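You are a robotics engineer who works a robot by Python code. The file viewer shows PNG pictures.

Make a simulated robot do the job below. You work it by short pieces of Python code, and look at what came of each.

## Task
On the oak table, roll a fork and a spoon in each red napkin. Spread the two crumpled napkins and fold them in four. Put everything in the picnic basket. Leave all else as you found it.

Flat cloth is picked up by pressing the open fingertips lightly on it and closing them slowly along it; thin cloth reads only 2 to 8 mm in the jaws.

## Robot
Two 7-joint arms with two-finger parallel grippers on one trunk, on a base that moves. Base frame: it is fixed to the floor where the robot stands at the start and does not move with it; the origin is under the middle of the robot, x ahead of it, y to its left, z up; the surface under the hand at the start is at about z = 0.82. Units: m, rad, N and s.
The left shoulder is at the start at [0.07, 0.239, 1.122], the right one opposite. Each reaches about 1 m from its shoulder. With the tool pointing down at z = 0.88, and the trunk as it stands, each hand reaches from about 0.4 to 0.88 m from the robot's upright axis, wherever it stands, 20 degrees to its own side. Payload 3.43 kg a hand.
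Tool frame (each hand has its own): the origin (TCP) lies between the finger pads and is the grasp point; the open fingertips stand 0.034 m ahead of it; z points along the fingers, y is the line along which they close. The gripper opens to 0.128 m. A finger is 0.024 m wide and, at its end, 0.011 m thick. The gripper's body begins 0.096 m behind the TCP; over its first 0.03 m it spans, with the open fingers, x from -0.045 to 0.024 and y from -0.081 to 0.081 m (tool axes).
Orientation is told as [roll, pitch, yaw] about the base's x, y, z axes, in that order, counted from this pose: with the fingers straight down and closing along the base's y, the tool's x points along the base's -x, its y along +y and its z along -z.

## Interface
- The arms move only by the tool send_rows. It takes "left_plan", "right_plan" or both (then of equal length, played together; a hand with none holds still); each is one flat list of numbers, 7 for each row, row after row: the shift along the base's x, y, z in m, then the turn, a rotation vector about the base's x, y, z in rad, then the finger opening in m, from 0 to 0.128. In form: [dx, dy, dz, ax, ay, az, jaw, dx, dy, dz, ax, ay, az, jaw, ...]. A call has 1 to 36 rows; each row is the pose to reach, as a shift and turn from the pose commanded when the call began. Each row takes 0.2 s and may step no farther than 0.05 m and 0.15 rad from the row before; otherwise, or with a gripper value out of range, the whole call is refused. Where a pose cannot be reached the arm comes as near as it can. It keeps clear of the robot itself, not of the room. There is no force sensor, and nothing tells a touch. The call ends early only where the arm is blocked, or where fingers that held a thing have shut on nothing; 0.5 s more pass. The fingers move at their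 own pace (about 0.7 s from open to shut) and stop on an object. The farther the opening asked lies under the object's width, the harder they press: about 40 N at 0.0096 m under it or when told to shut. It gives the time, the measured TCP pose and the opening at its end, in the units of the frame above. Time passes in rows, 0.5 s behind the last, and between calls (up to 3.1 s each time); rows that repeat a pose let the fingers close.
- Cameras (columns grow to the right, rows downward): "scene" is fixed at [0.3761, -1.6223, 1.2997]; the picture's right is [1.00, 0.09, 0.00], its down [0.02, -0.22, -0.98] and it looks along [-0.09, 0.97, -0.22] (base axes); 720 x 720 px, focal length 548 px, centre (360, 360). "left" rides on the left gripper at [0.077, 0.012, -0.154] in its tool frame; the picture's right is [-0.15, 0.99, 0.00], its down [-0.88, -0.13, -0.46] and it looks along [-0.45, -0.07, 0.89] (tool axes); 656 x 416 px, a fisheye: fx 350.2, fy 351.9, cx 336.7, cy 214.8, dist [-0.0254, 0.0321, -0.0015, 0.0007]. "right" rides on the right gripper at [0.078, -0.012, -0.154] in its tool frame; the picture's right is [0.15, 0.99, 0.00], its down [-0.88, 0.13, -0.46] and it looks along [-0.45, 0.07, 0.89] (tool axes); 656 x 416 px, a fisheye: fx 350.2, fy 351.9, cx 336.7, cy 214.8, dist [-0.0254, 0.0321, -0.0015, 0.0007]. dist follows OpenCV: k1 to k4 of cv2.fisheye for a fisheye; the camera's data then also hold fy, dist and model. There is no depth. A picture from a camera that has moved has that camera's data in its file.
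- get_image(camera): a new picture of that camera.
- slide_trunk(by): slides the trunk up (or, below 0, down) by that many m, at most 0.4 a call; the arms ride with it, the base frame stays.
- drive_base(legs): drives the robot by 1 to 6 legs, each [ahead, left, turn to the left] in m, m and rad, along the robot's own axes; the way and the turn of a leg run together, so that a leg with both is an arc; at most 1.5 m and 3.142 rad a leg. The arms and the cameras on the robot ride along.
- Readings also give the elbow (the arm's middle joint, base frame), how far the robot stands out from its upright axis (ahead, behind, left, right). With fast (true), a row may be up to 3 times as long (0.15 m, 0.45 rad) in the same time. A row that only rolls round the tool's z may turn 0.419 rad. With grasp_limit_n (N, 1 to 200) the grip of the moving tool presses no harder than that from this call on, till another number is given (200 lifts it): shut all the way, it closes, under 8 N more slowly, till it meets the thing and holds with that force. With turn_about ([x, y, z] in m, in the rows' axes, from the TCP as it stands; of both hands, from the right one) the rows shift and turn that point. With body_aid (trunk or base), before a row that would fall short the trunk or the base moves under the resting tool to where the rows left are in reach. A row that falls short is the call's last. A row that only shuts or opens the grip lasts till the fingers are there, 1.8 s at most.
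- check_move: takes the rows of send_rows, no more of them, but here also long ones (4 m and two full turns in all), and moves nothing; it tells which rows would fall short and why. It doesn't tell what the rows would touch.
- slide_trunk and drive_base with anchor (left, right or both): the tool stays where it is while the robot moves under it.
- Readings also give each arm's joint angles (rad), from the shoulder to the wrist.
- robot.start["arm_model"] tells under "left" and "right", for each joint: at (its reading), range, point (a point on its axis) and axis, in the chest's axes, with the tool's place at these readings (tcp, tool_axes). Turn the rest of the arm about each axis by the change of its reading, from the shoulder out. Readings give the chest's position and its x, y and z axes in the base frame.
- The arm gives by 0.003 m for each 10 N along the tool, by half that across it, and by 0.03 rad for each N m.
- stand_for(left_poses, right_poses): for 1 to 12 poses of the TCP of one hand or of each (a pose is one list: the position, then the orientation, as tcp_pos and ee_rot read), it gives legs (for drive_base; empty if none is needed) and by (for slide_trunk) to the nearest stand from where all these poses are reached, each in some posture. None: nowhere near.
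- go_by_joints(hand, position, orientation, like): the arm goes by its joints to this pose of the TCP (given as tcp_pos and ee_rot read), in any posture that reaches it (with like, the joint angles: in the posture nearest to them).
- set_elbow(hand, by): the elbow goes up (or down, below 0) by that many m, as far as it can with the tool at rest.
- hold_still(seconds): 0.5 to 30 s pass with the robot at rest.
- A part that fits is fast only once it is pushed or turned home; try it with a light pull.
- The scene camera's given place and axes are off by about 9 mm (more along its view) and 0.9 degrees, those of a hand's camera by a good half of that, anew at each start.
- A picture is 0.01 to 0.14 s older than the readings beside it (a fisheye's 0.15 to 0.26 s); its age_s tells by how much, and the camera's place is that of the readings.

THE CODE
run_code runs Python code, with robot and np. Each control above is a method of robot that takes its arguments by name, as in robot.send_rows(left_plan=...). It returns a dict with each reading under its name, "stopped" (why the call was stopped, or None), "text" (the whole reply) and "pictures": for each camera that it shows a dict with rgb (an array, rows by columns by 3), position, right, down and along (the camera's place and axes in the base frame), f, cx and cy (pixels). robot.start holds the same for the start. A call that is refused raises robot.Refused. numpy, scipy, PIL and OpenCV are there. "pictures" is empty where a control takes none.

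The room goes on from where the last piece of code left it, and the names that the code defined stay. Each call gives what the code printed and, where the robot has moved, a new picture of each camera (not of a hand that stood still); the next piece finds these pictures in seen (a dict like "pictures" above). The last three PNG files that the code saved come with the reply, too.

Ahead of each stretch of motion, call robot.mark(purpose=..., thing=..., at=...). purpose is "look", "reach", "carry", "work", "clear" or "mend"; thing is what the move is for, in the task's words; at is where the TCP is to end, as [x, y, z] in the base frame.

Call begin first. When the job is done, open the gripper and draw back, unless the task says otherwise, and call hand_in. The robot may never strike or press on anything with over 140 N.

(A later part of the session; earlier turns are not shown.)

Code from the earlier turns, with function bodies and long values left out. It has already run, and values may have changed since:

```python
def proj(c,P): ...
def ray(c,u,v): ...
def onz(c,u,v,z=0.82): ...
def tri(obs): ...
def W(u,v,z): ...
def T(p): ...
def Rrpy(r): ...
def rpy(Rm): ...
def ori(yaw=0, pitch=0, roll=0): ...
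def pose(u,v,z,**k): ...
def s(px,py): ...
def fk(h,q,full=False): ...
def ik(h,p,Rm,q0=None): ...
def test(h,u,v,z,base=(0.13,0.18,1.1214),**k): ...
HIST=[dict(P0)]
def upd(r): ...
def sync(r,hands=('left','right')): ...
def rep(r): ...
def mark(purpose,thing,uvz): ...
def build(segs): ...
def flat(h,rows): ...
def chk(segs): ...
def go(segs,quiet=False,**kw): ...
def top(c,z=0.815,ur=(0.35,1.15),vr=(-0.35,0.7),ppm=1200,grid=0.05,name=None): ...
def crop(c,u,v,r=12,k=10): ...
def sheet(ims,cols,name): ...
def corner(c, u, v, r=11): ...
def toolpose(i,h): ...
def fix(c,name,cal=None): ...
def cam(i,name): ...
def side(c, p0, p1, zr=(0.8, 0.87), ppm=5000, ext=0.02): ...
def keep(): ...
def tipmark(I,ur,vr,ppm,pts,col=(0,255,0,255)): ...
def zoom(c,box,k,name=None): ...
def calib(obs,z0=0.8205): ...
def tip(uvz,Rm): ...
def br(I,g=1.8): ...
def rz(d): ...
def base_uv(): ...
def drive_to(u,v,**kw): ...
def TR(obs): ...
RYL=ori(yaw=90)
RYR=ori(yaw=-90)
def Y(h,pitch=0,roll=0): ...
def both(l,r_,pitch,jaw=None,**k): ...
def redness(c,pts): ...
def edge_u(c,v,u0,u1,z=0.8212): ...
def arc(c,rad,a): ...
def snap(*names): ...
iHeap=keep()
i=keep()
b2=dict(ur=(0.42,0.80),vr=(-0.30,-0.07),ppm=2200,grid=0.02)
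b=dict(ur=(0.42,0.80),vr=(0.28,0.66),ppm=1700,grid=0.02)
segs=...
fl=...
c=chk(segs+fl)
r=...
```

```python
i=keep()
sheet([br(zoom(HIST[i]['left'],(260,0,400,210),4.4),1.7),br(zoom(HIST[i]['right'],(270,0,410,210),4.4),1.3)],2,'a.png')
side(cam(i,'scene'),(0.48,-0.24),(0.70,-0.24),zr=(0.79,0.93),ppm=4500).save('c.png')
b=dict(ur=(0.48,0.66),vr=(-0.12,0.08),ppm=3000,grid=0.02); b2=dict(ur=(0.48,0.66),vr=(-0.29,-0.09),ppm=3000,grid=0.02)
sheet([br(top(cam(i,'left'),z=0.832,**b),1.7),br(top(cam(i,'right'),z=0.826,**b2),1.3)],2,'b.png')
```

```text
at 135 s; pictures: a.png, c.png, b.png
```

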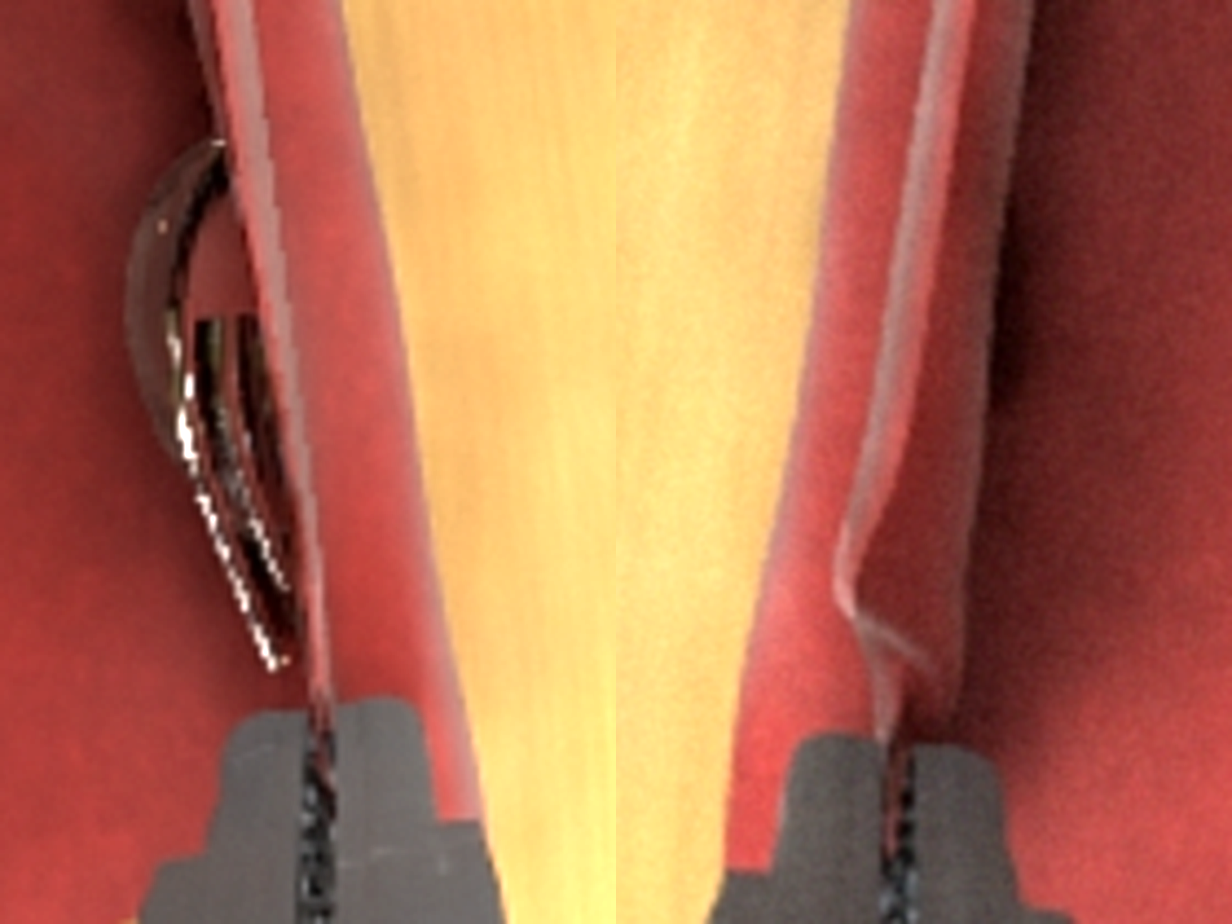

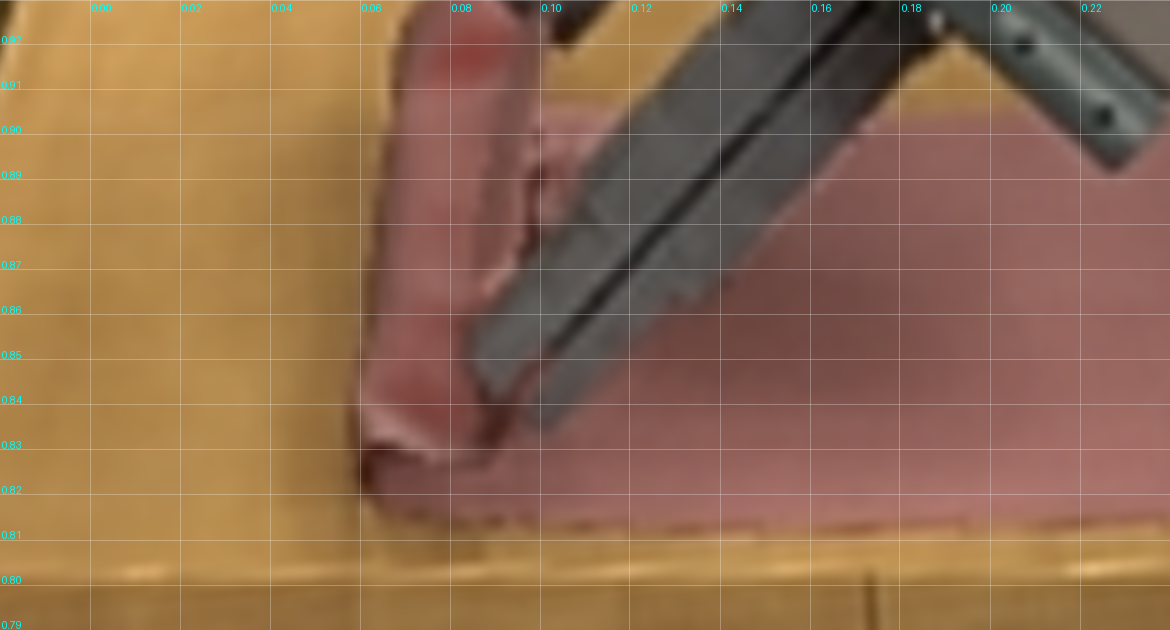

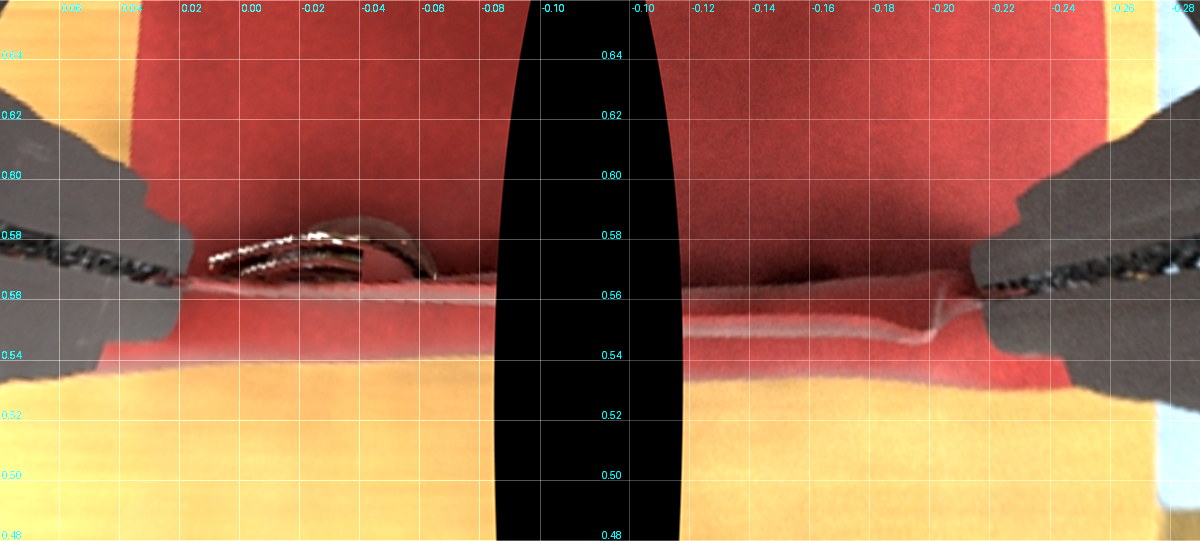

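```python
segs=[both((0.589,0.024,0.843),(0.581,-0.221,0.836),53,n=3),
      both((0.592,0.024,0.842),(0.584,-0.221,0.837),50,0.012,n=2),
      both((0.610,0.024,0.834),(0.602,-0.221,0.832),32,0.014,n=3),
      both((0.634,0.024,0.830),(0.626,-0.221,0.829),15,0.016,n=3)]
s2=[both((0.66,0.02,0.86),(0.655,-0.22,0.86),5,0.03),both((0.745,0.012,0.885),(0.742,-0.218,0.885),0,0.038)]
c=chk(segs+s2)
if 'every row' in c['text']:
    r=go(segs,quiet=True); mark('reach','right red napkin',(0.755,0.012,0.852)); r=go(s2)
```

```text
15 rows: every row is in reach
t 139.4 stopped: None
left uvz [0.7448 0.0102 0.9188] err mm [-0.2 -1.8 -0.2] rot err [ 0.002 -0.    -0.001] jaw 0.038 q [ 1.71  0.26 -2.12  1.2  -1.24  1.15 -0.74]
right uvz [ 0.7425 -0.2191  0.9189] err mm [ 0.5 -1.1 -0.1] rot err [0.002 0.005 0.002] jaw 0.038 q [ 1.68  0.29 -2.04  1.22 -1.31  1.19 -0.72]
at 139 s; pictures: scene, right, left
```

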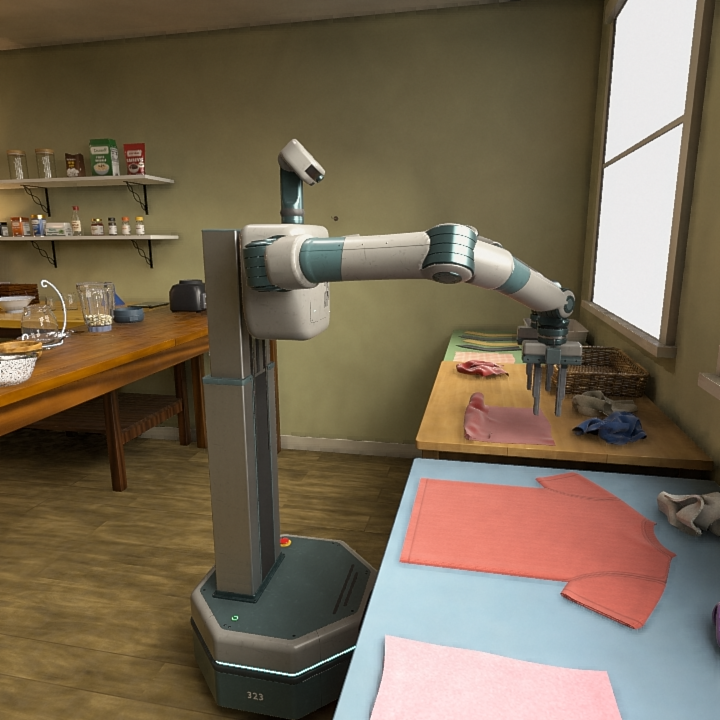

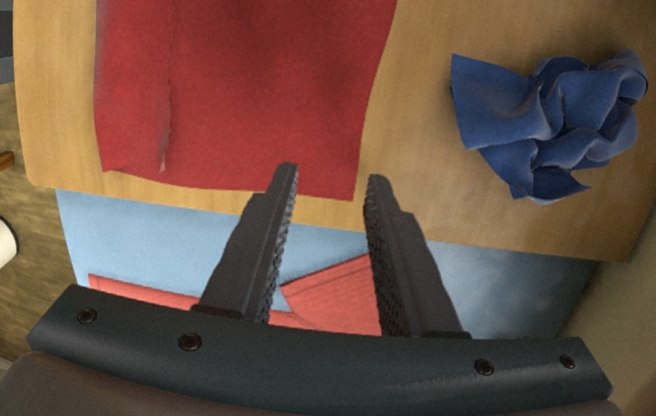

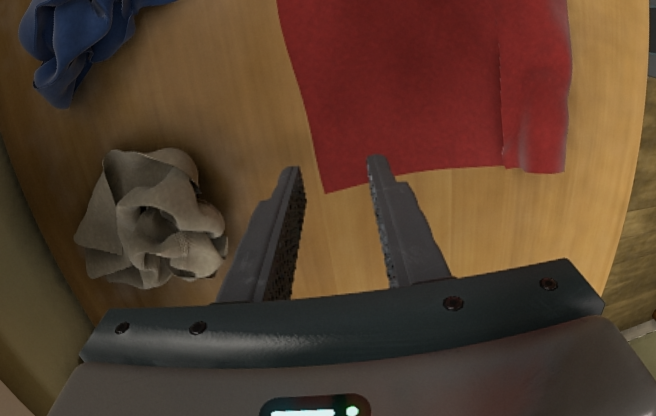

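```python
i=keep(); iCr=i
b=dict(ur=(0.50,0.80),vr=(-0.14,0.09),ppm=2600,grid=0.02); b2=dict(ur=(0.50,0.80),vr=(-0.30,-0.07),ppm=2600,grid=0.02)
sheet([br(top(cam(i,'left'),z=0.822,**b),1.6),br(top(cam(i,'right'),z=0.822,**b2),1.3)],2,'a.png')
side(cam(i,'scene'),(0.48,-0.24),(0.70,-0.24),zr=(0.79,0.93),ppm=4500).save('c.png')
print([(v,float(edge_u(cam(i,'left'),v,0.755,0.785))) for v in (0.02,0.01,0.0,-0.03)],[(v,float(edge_u(cam(i,'right'),v,0.75,0.78))) for v in (-0.18,-0.205,-0.22,-0.23)])
```

```text
[(0.02, 0.7628), (0.01, 0.7628), (0.0, 0.7633), (-0.03, 0.7646)] [(-0.18, 0.7613), (-0.205, 0.7609), (-0.22, 0.7619), (-0.23, 0.7627)]
at 139 s; pictures: a.png, c.png
```

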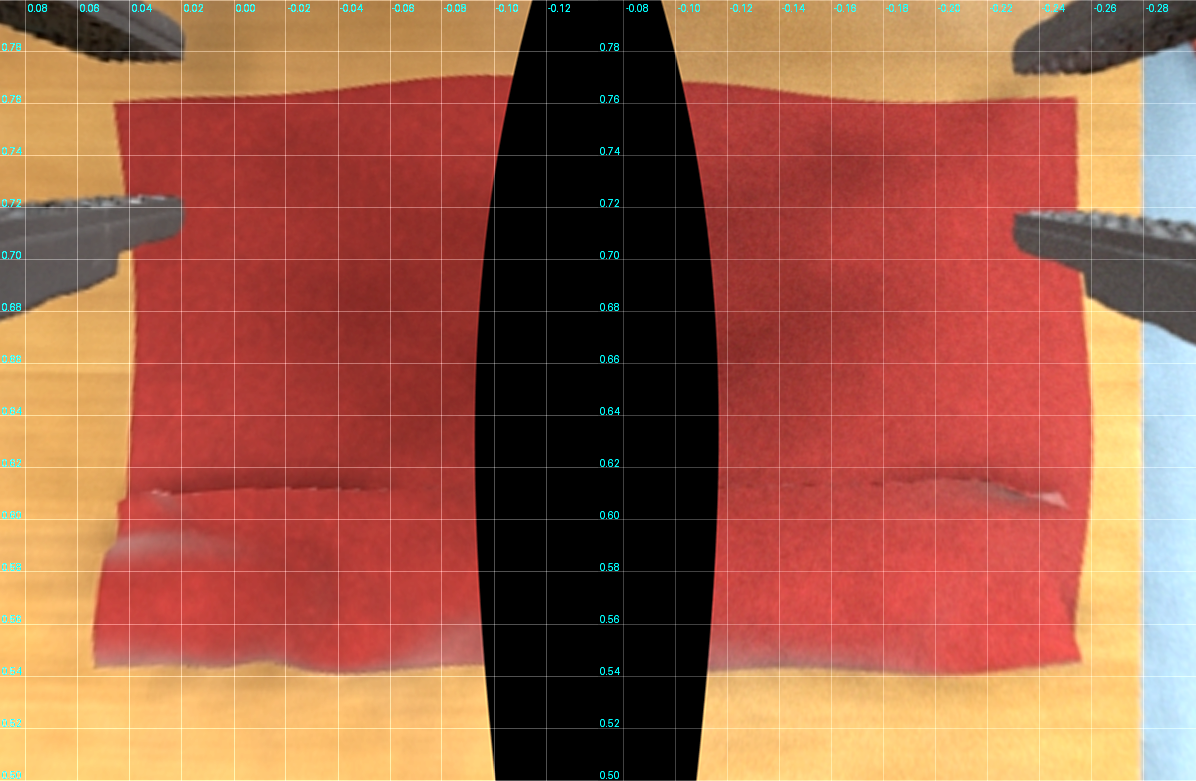

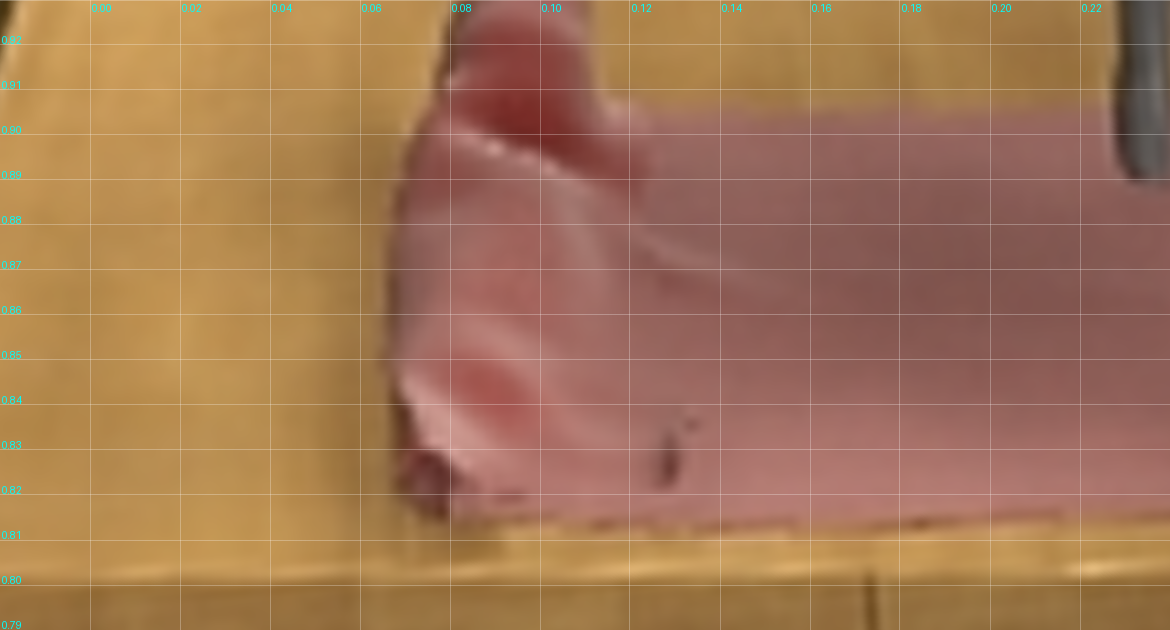

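```python
segs=[dict(left=((0.7525,0.014,0.866),RYL,0.038),right=((0.7515,-0.218,0.866),RYR,0.038),step=0.027),
      dict(left=((0.7525,0.014,0.852),None,None),right=((0.7515,-0.218,0.852),None,None),step=0.007),
      dict(left=(None,None,None),right=(None,None,None)),
      dict(left=((0.7345,0.014,0.852),None,0.0),right=((0.7335,-0.218,0.852),None,0.0),n=8)]
fl=[]
for a in (12,32,52,72,92):
    u_,z_=arc(0.602,0.131,a); fl.append(both((u_,0.014,z_),(u_,-0.218,z_),-a/8,step=0.028))
fl+=[both((0.555,0.014,0.945),(0.553,-0.218,0.944),-17,step=0.028),both((0.520,0.014,0.912),(0.516,-0.218,0.912),-23,step=0.028),
     both((0.498,0.014,0.872),(0.492,-0.218,0.872),-28,step=0.025),both((0.492,0.014,0.832),(0.485,-0.218,0.832),-30,step=0.02)]
c=chk(segs+fl); r=go(segs,grasp_limit_n=25)
if min(r['left_grip_width'],r['right_grip_width'])>0.0008 and 'every row' in c['text']:
    mark('work','right red napkin',(0.475,0.014,0.861)); r=go(fl)
```

```text
32 rows: every row is in reach
t 142.8 stopped: None
left uvz [0.7355 0.0113 0.8549] err mm [ 1.  -2.7  2.9] rot err [-0.    -0.005 -0.005] jaw 0.002 q [ 1.63  0.25 -2.16  1.19 -1.29  1.06 -0.72]
right uvz [ 0.7341 -0.2184  0.8552] err mm [ 0.6 -0.4  3.2] rot err [ 0.002 -0.004  0.003] jaw 0.0013 q [ 1.6   0.28 -2.09  1.2  -1.35  1.1  -0.7 ]
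t 147.2 stopped: None
left uvz [0.4743 0.0125 0.8621] err mm [-0.7 -1.5  0.7] rot err [-0.    -0.    -0.003] jaw 0.002 q [ 1.56  0.4  -2.24  2.42 -2.56  1.47  0.68]
right uvz [ 0.4676 -0.2193  0.8614] err mm [-0.4 -1.3 -0. ] rot err [ 0.005 -0.001  0.002] jaw 0.0013 q [ 1.53  0.41 -2.23  2.44 -2.58  1.5   0.68]
at 147 s; pictures: scene, right, left
```

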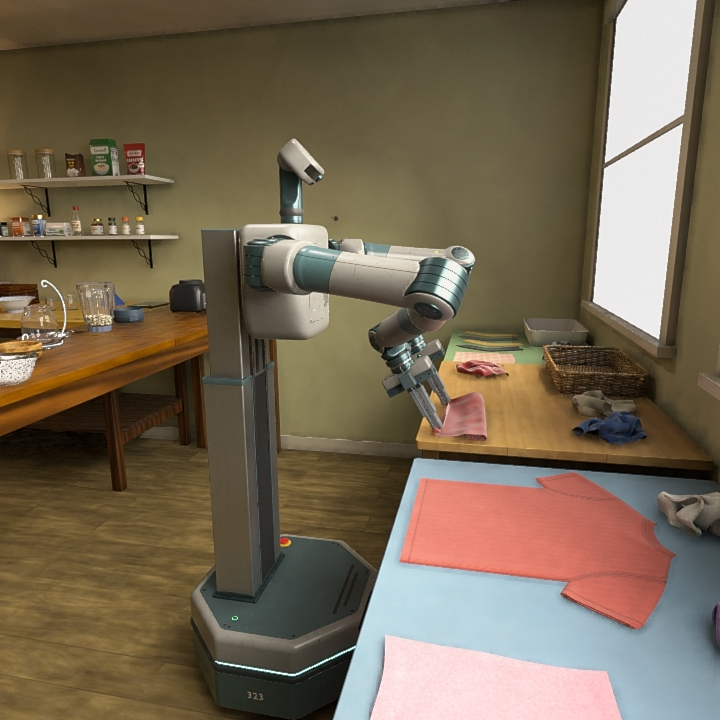

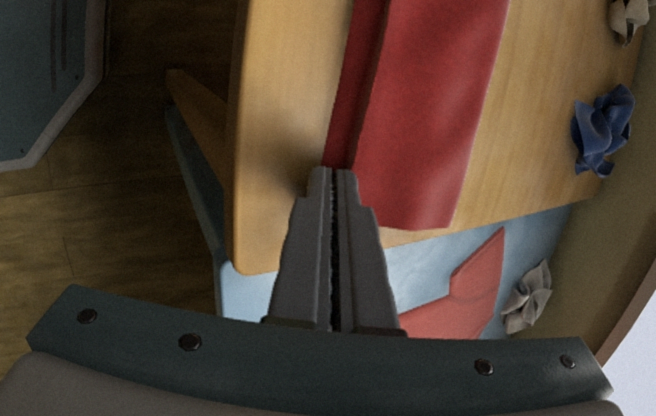

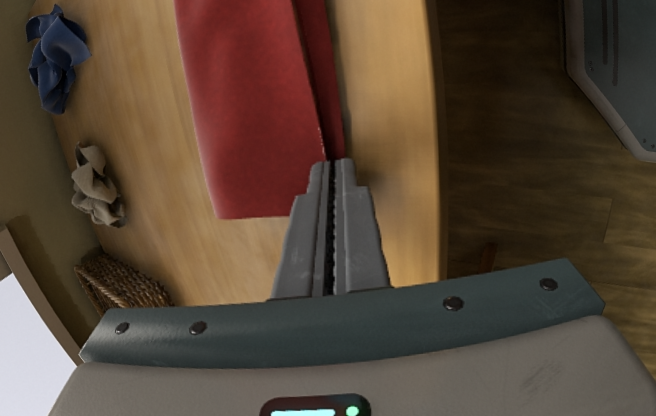

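```python
i=keep()
sheet([br(zoom(HIST[i]['left'],(160,0,400,250),2.8),1.6),br(zoom(HIST[i]['right'],(280,0,520,250),2.8),1.6)],2,'a.png')
side(cam(i,'scene'),(0.44,-0.24),(0.66,-0.24),zr=(0.79,0.93),ppm=4500).save('c.png')
b=dict(ur=(0.44,0.66),vr=(-0.12,0.08),ppm=2800,grid=0.02); b2=dict(ur=(0.44,0.66),vr=(-0.29,-0.09),ppm=2800,grid=0.02)
sheet([br(top(cam(i,'left'),z=0.835,**b),1.6),br(top(cam(i,'right'),z=0.83,**b2),1.6)],2,'b.png')
```

```text
at 147 s; pictures: a.png, c.png, b.png
```

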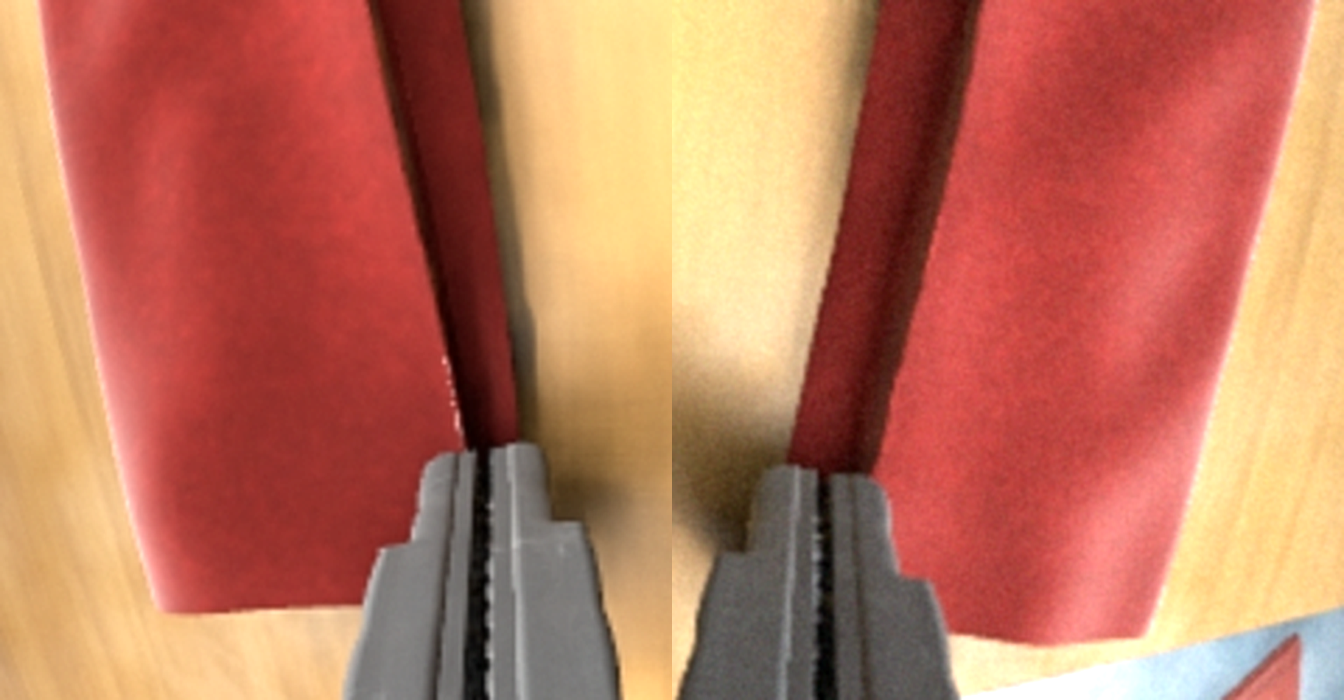

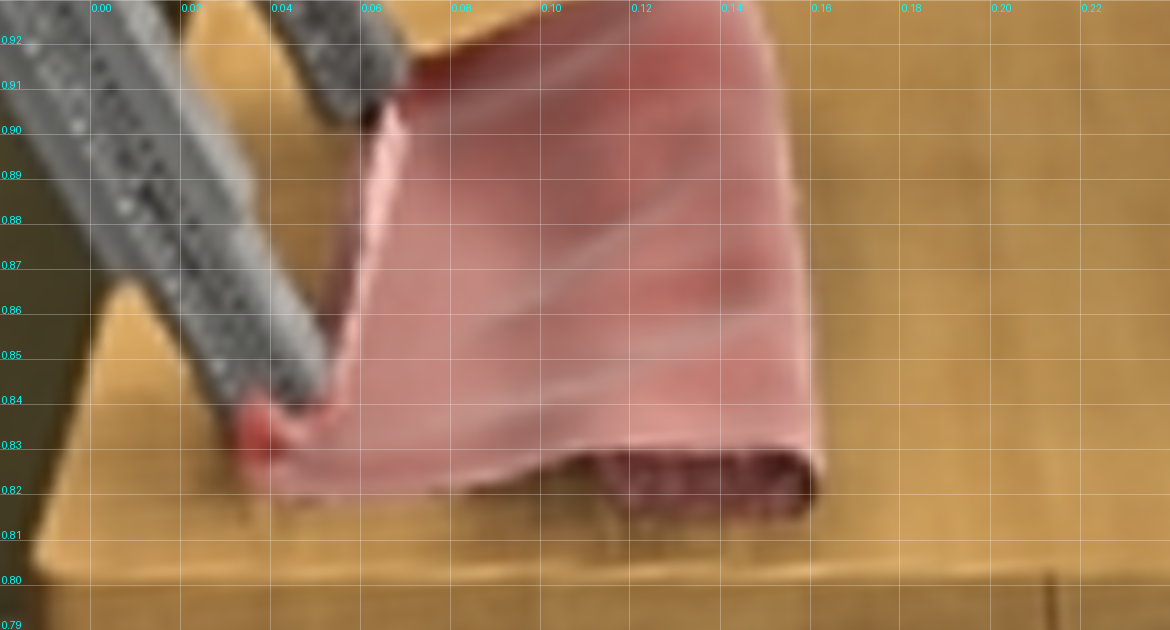

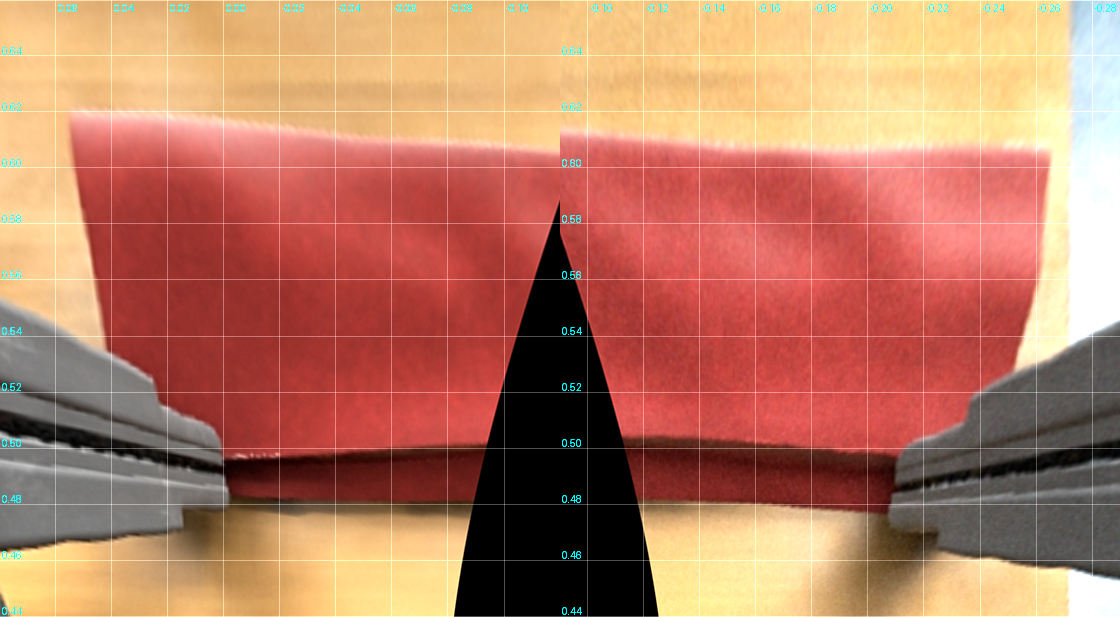

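```python
segs=[both((0.488,0.014,0.833),(0.481,-0.218,0.833),-28,0.014,n=2),
      both((0.456,0.014,0.829),(0.450,-0.218,0.829),-12,0.018,n=4)]
s2=[both((0.455,0.016,0.868),(0.45,-0.22,0.868),-5,0.04),both((0.53,0.024,0.89),(0.53,-0.226,0.89),0,0.07),both((0.575,0.026,0.88),(0.575,-0.228,0.88),0,0.078)]
c=chk(segs+s2)
if 'every row' in c['text']:
    r=go(segs,quiet=True); mark('reach','right red napkin',(0.575,0.026,0.856)); r=go(s2)
```

```text
11 rows: every row is in reach
t 150.6 stopped: None
left uvz [0.5749 0.0246 0.9142] err mm [-0.1 -1.4  0.2] rot err [ 0.     0.002 -0.003] jaw 0.0779 q [ 1.76  0.48 -2.1   1.9  -1.54  1.1  -0.21]
right uvz [ 0.5747 -0.2296  0.9139] err mm [-0.3 -1.6 -0.1] rot err [0.002 0.007 0.001] jaw 0.0785 q [ 1.75  0.49 -2.08  1.9  -1.55  1.12 -0.21]
at 151 s; pictures: scene, right, left
```

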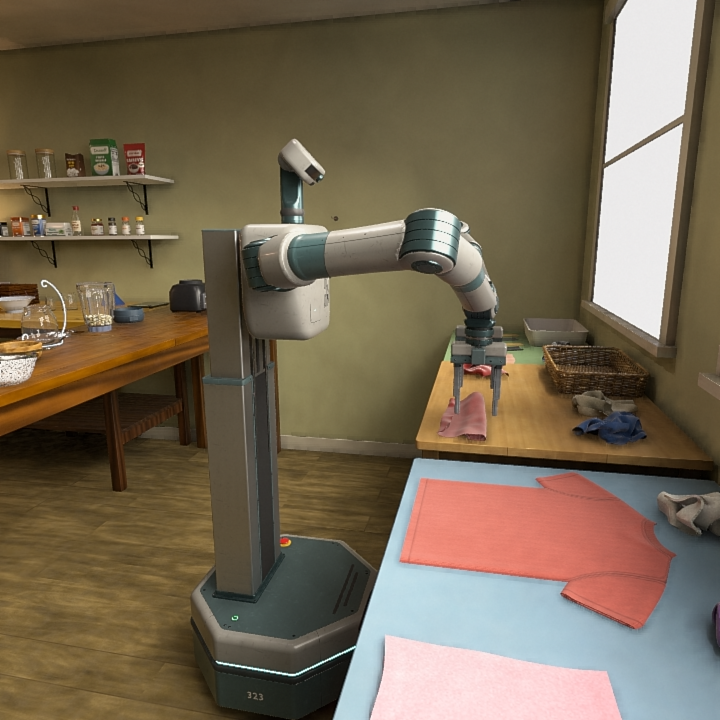

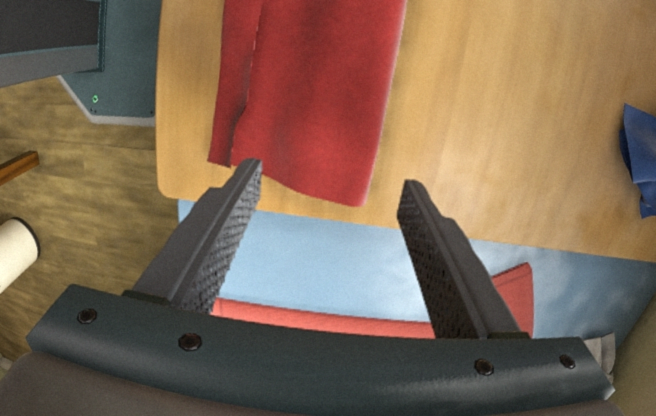

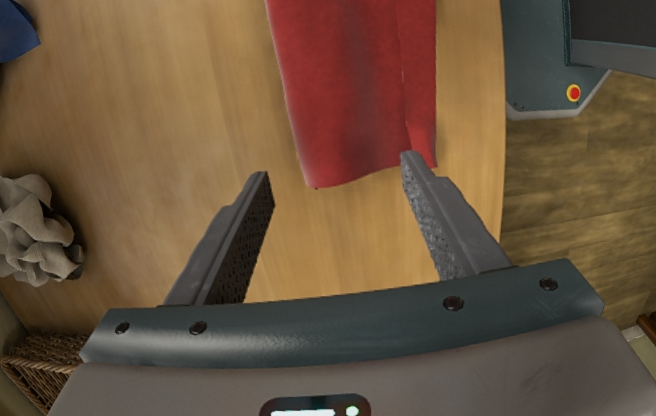

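```python
i=keep()
b=dict(ur=(0.44,0.66),vr=(-0.12,0.08),ppm=2800,grid=0.02); b2=dict(ur=(0.44,0.66),vr=(-0.29,-0.09),ppm=2800,grid=0.02)
sheet([br(top(cam(i,'left'),z=0.833,**b),1.4),br(top(cam(i,'right'),z=0.828,**b2),1.3)],2,'b.png')
side(cam(i,'scene'),(0.44,-0.25),(0.66,-0.25),zr=(0.79,0.93),ppm=4500).save('c.png')
```

```text
at 151 s; pictures: b.png, c.png
```

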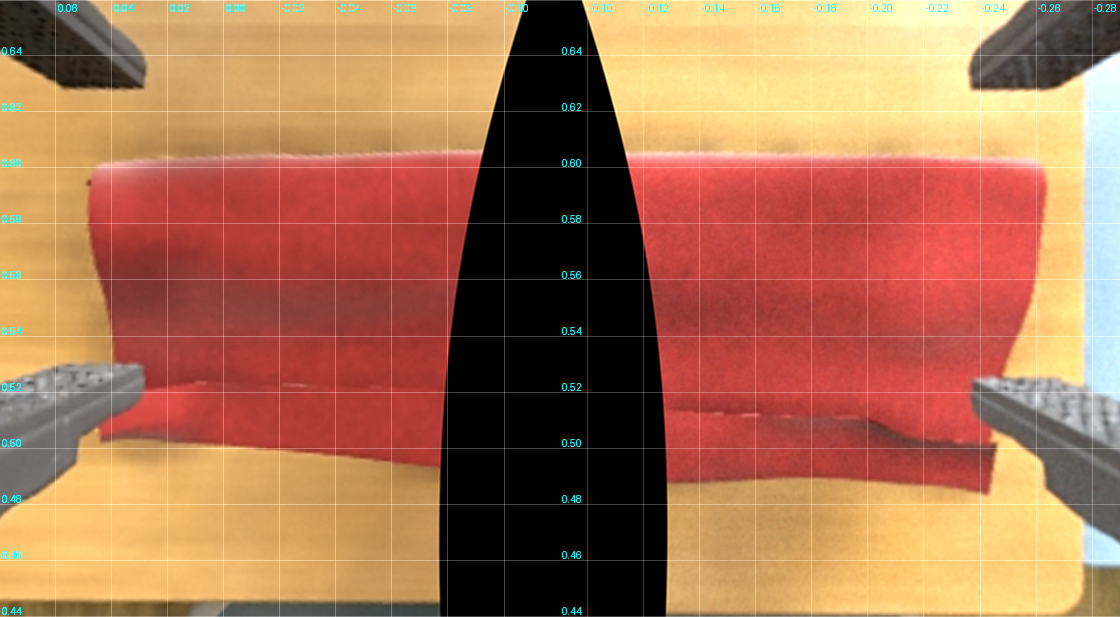

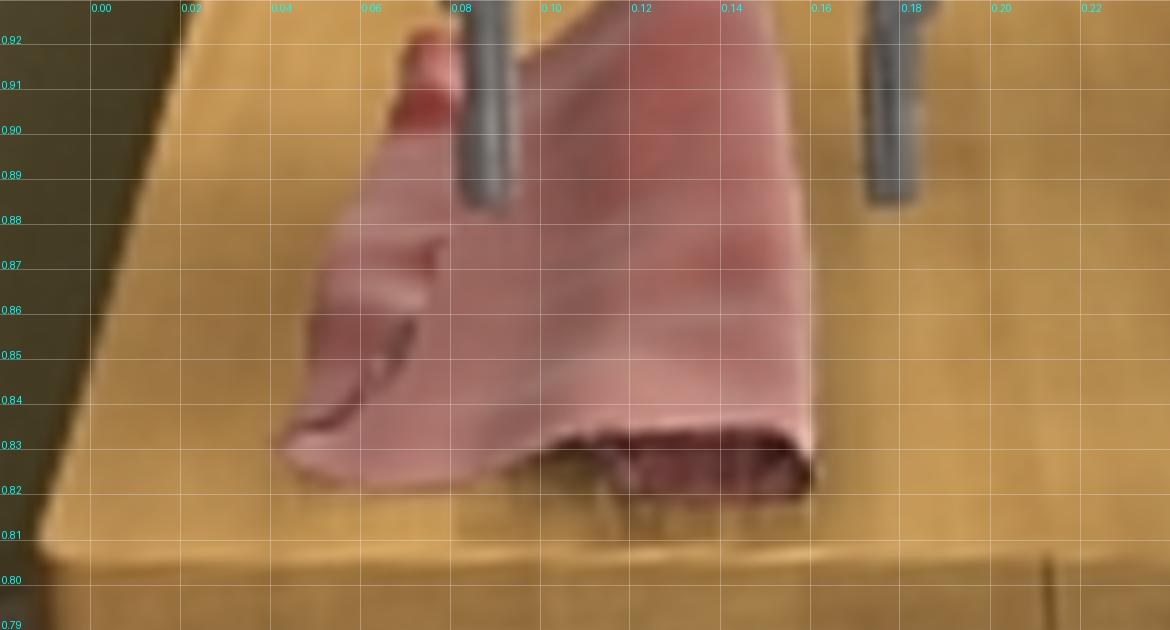

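```python
segs=[dict(left=((0.5765,0.0265,0.868),RYL,0.074),right=((0.5765,-0.2245,0.868),RYR,0.074),step=0.025),
      dict(left=((0.5765,0.0265,0.856),None,None),right=((0.5765,-0.2245,0.856),None,None),step=0.007),
      dict(left=((0.575,0.0265,0.856),None,0.0),right=((0.575,-0.2245,0.856),None,0.0),n=10),
      dict(left=(None,None,None),right=(None,None,None))]
r=go(segs,grasp_limit_n=25)
```

```text
t 156.0 stopped: None
left uvz [0.5749 0.025  0.8566] err mm [-0.1 -1.5  0.6] rot err [-0.    -0.004 -0.005] jaw 0.0106 q [ 1.67  0.46 -2.14  1.85 -1.64  1.03 -0.19]
right uvz [ 0.5744 -0.2256  0.856 ] err mm [-0.6 -1.1  0. ] rot err [-0.002  0.004  0.002] jaw 0.0112 q [ 1.64  0.46 -2.11  1.84 -1.65  1.07 -0.19]
at 156 s; pictures: scene, right, left
```

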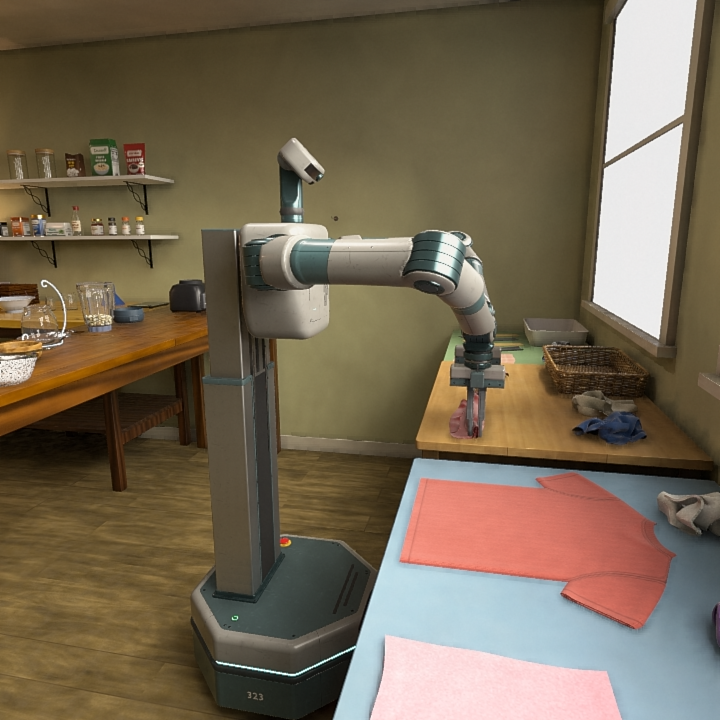

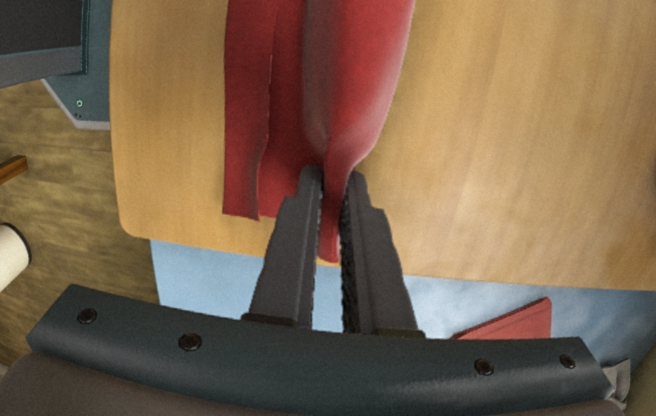

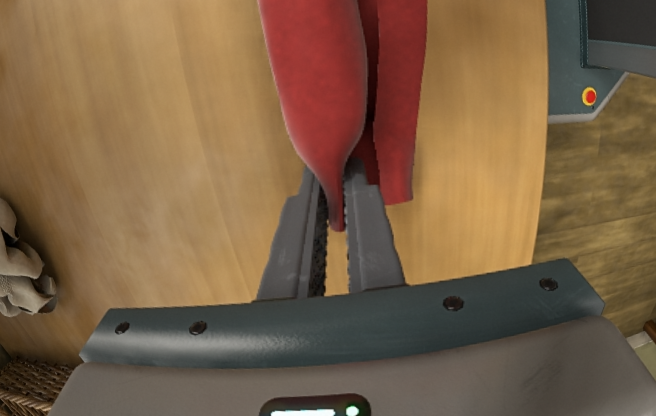

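```python
mark('work','right red napkin',(0.50,0.008,0.858))
segs=[dict(left=((0.575,0.0265,0.875),None,None),right=((0.575,-0.226,0.875),None,None),step=0.008),
      dict(left=((0.585,0.02,0.915),None,None),right=((0.585,-0.2335,0.915),None,None),step=0.015),
      dict(left=((0.625,0.01,0.94),None,None),right=((0.625,-0.2435,0.94),None,None),step=0.018)]
r=go(segs)
```

```text
t 158.4 stopped: None
left uvz [0.6248 0.0086 0.9397] err mm [-0.2 -1.4 -0.3] rot err [ 0.002  0.002 -0.005] jaw 0.004 q [ 1.78  0.43 -2.06  1.72 -1.44  1.15 -0.35]
right uvz [ 0.625  -0.2451  0.9396] err mm [ 0.  -1.6 -0.4] rot err [ 0.    -0.003  0.002] jaw 0.0109 q [ 1.76  0.5  -2.04  1.75 -1.47  1.17 -0.38]
at 158 s; pictures: scene, right, left
```

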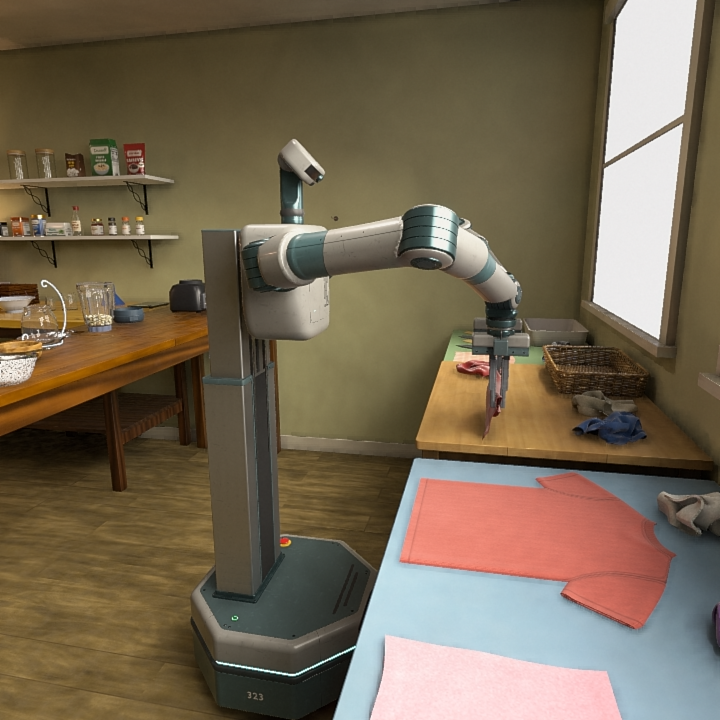

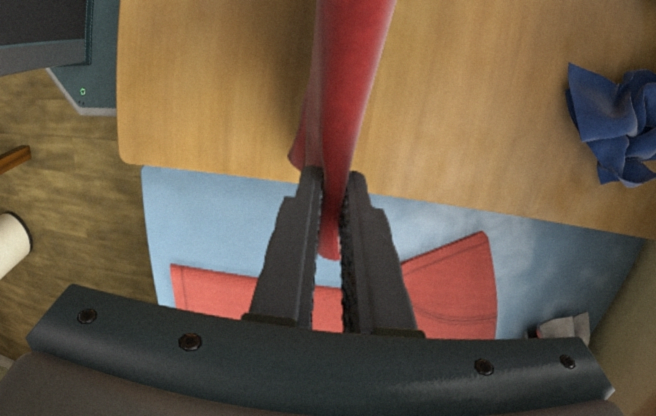

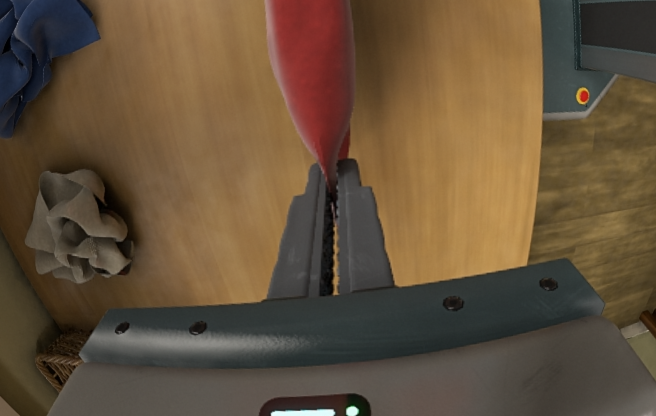

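```python
i=keep()
sheet([br(zoom(HIST[i]['left'],(240,0,400,280),3.4),1.4),br(zoom(HIST[i]['right'],(260,0,420,280),3.4),1.4)],2,'a.png')
zoom(HIST[i]['scene'],(460,350,540,450),10,'c.png')
```

```text
at 158 s; pictures: a.png, c.png
```

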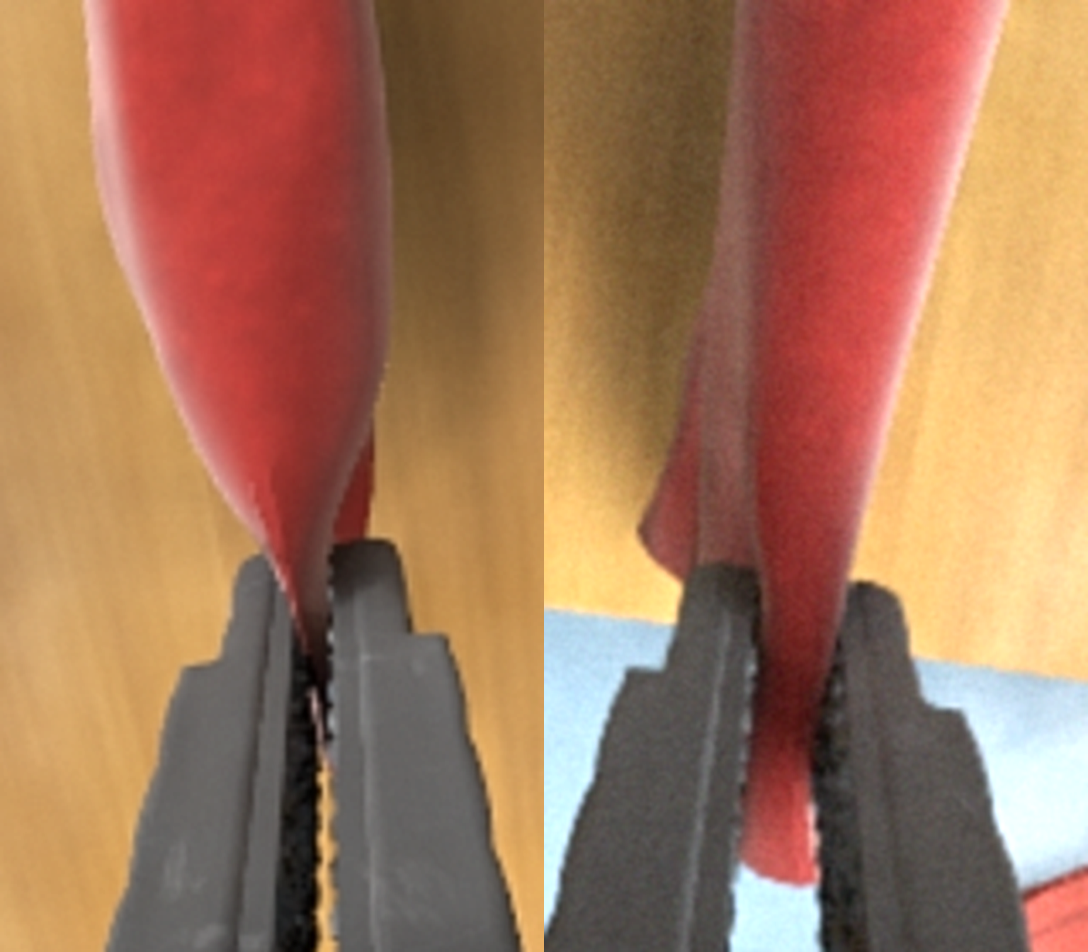

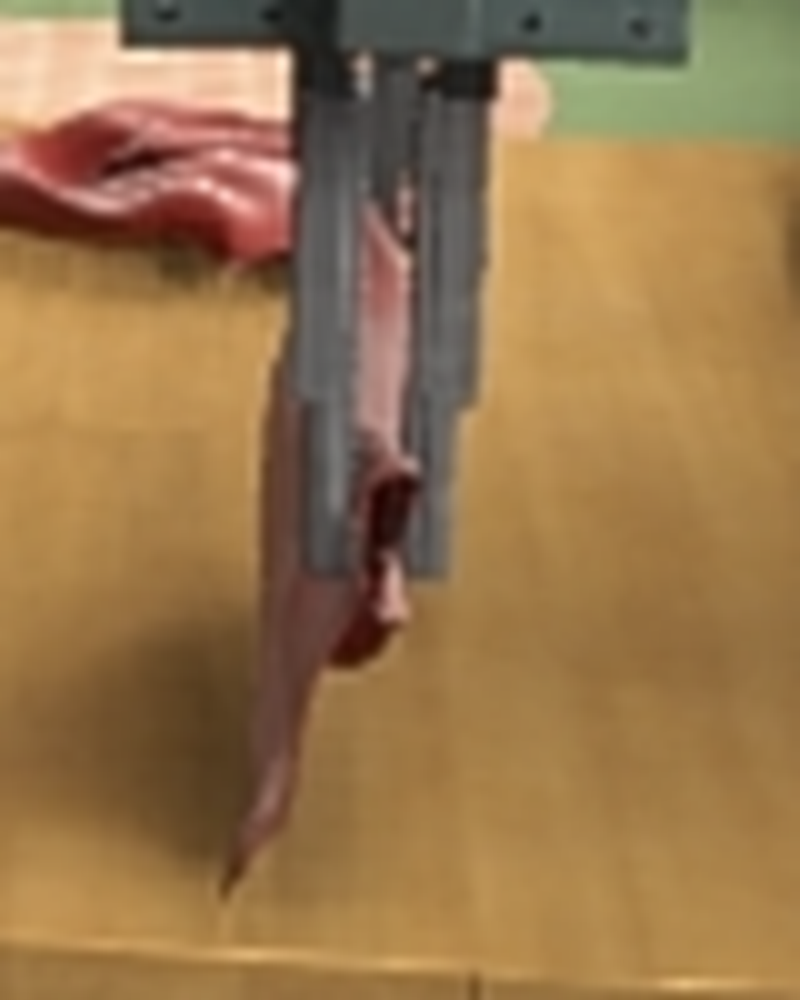

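```python
vl,vr_=0.009,-0.2425
segs=[both((0.598,vl,0.888),(0.598,vr_,0.888),0,step=0.015),
      both((0.555,vl,0.862),(0.555,vr_,0.862),6,step=0.016),
      both((0.522,vl,0.846),(0.522,vr_,0.846),20,step=0.015),
      both((0.503,vl,0.834),(0.503,vr_,0.835),36,step=0.01)]
c=chk(segs)
if 'every row' in c['text']: r=go(segs)
```

```text
11 rows: every row is in reach
t 161.7 stopped: None
left uvz [0.523  0.0071 0.8618] err mm [ 0.1 -1.9  0.3] rot err [ 0.002  0.002 -0.001] jaw 0.004 q [ 1.52  0.36 -2.03  1.47 -1.02  1.43 -0.63]
right uvz [ 0.5228 -0.2442  0.862 ] err mm [-0.2 -1.7 -0.5] rot err [-0.002 -0.002 -0.002] jaw 0.0112 q [ 1.52  0.42 -2.04  1.5  -1.03  1.43 -0.66]
at 162 s; pictures: scene, right, left
```

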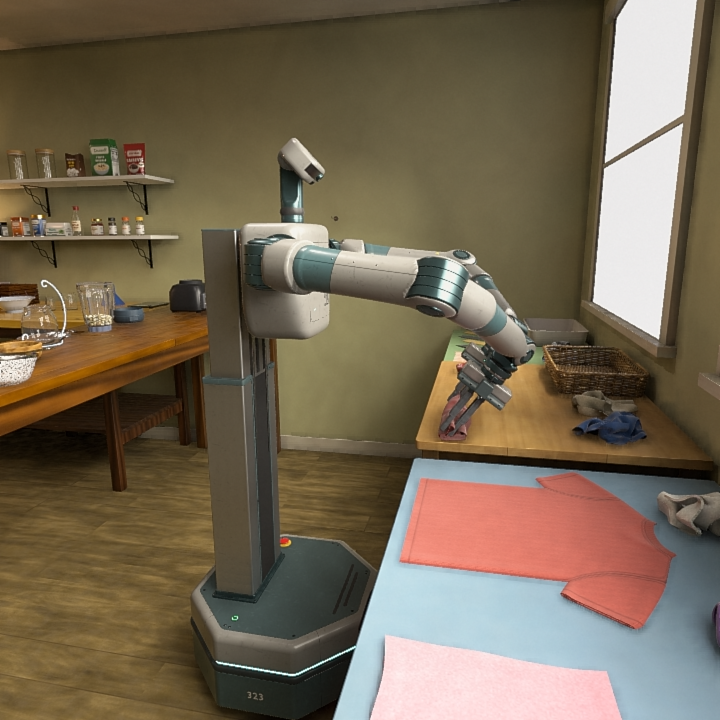

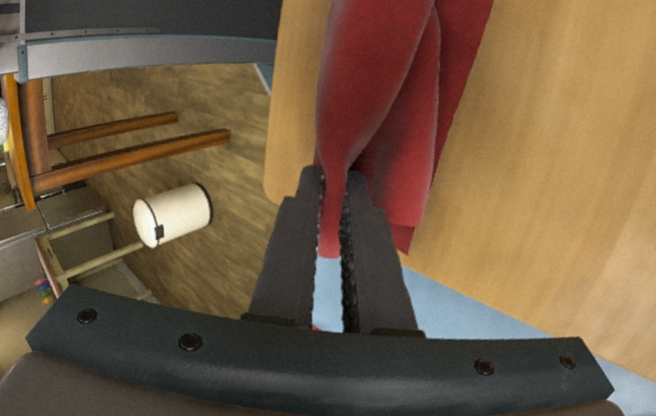

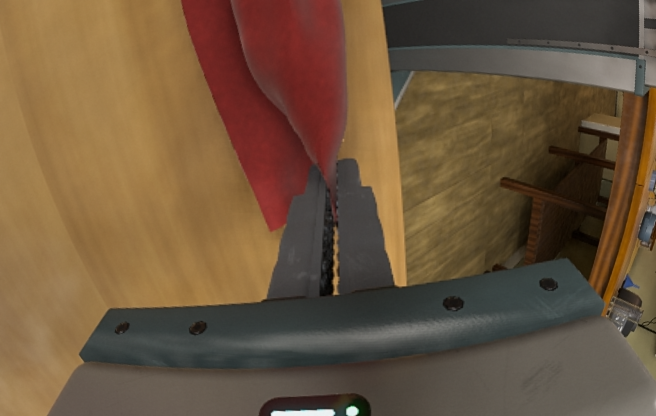

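```python
i=keep()
sheet([br(zoom(HIST[i]['left'],(160,0,400,280),2.8),1.5),br(zoom(HIST[i]['right'],(280,0,520,280),2.8),1.5)],2,'a.png')
side(cam(i,'scene'),(0.44,-0.27),(0.66,-0.27),zr=(0.79,0.93),ppm=4500).save('c.png')
b=dict(ur=(0.44,0.62),vr=(-0.14,0.06),ppm=2800,grid=0.02); b2=dict(ur=(0.44,0.62),vr=(-0.31,-0.11),ppm=2800,grid=0.02)
sheet([br(top(cam(i,'left'),z=0.825,**b),1.5),br(top(cam(i,'right'),z=0.825,**b2),1.5)],2,'b.png')
```

```text
at 162 s; pictures: a.png, c.png, b.png
```

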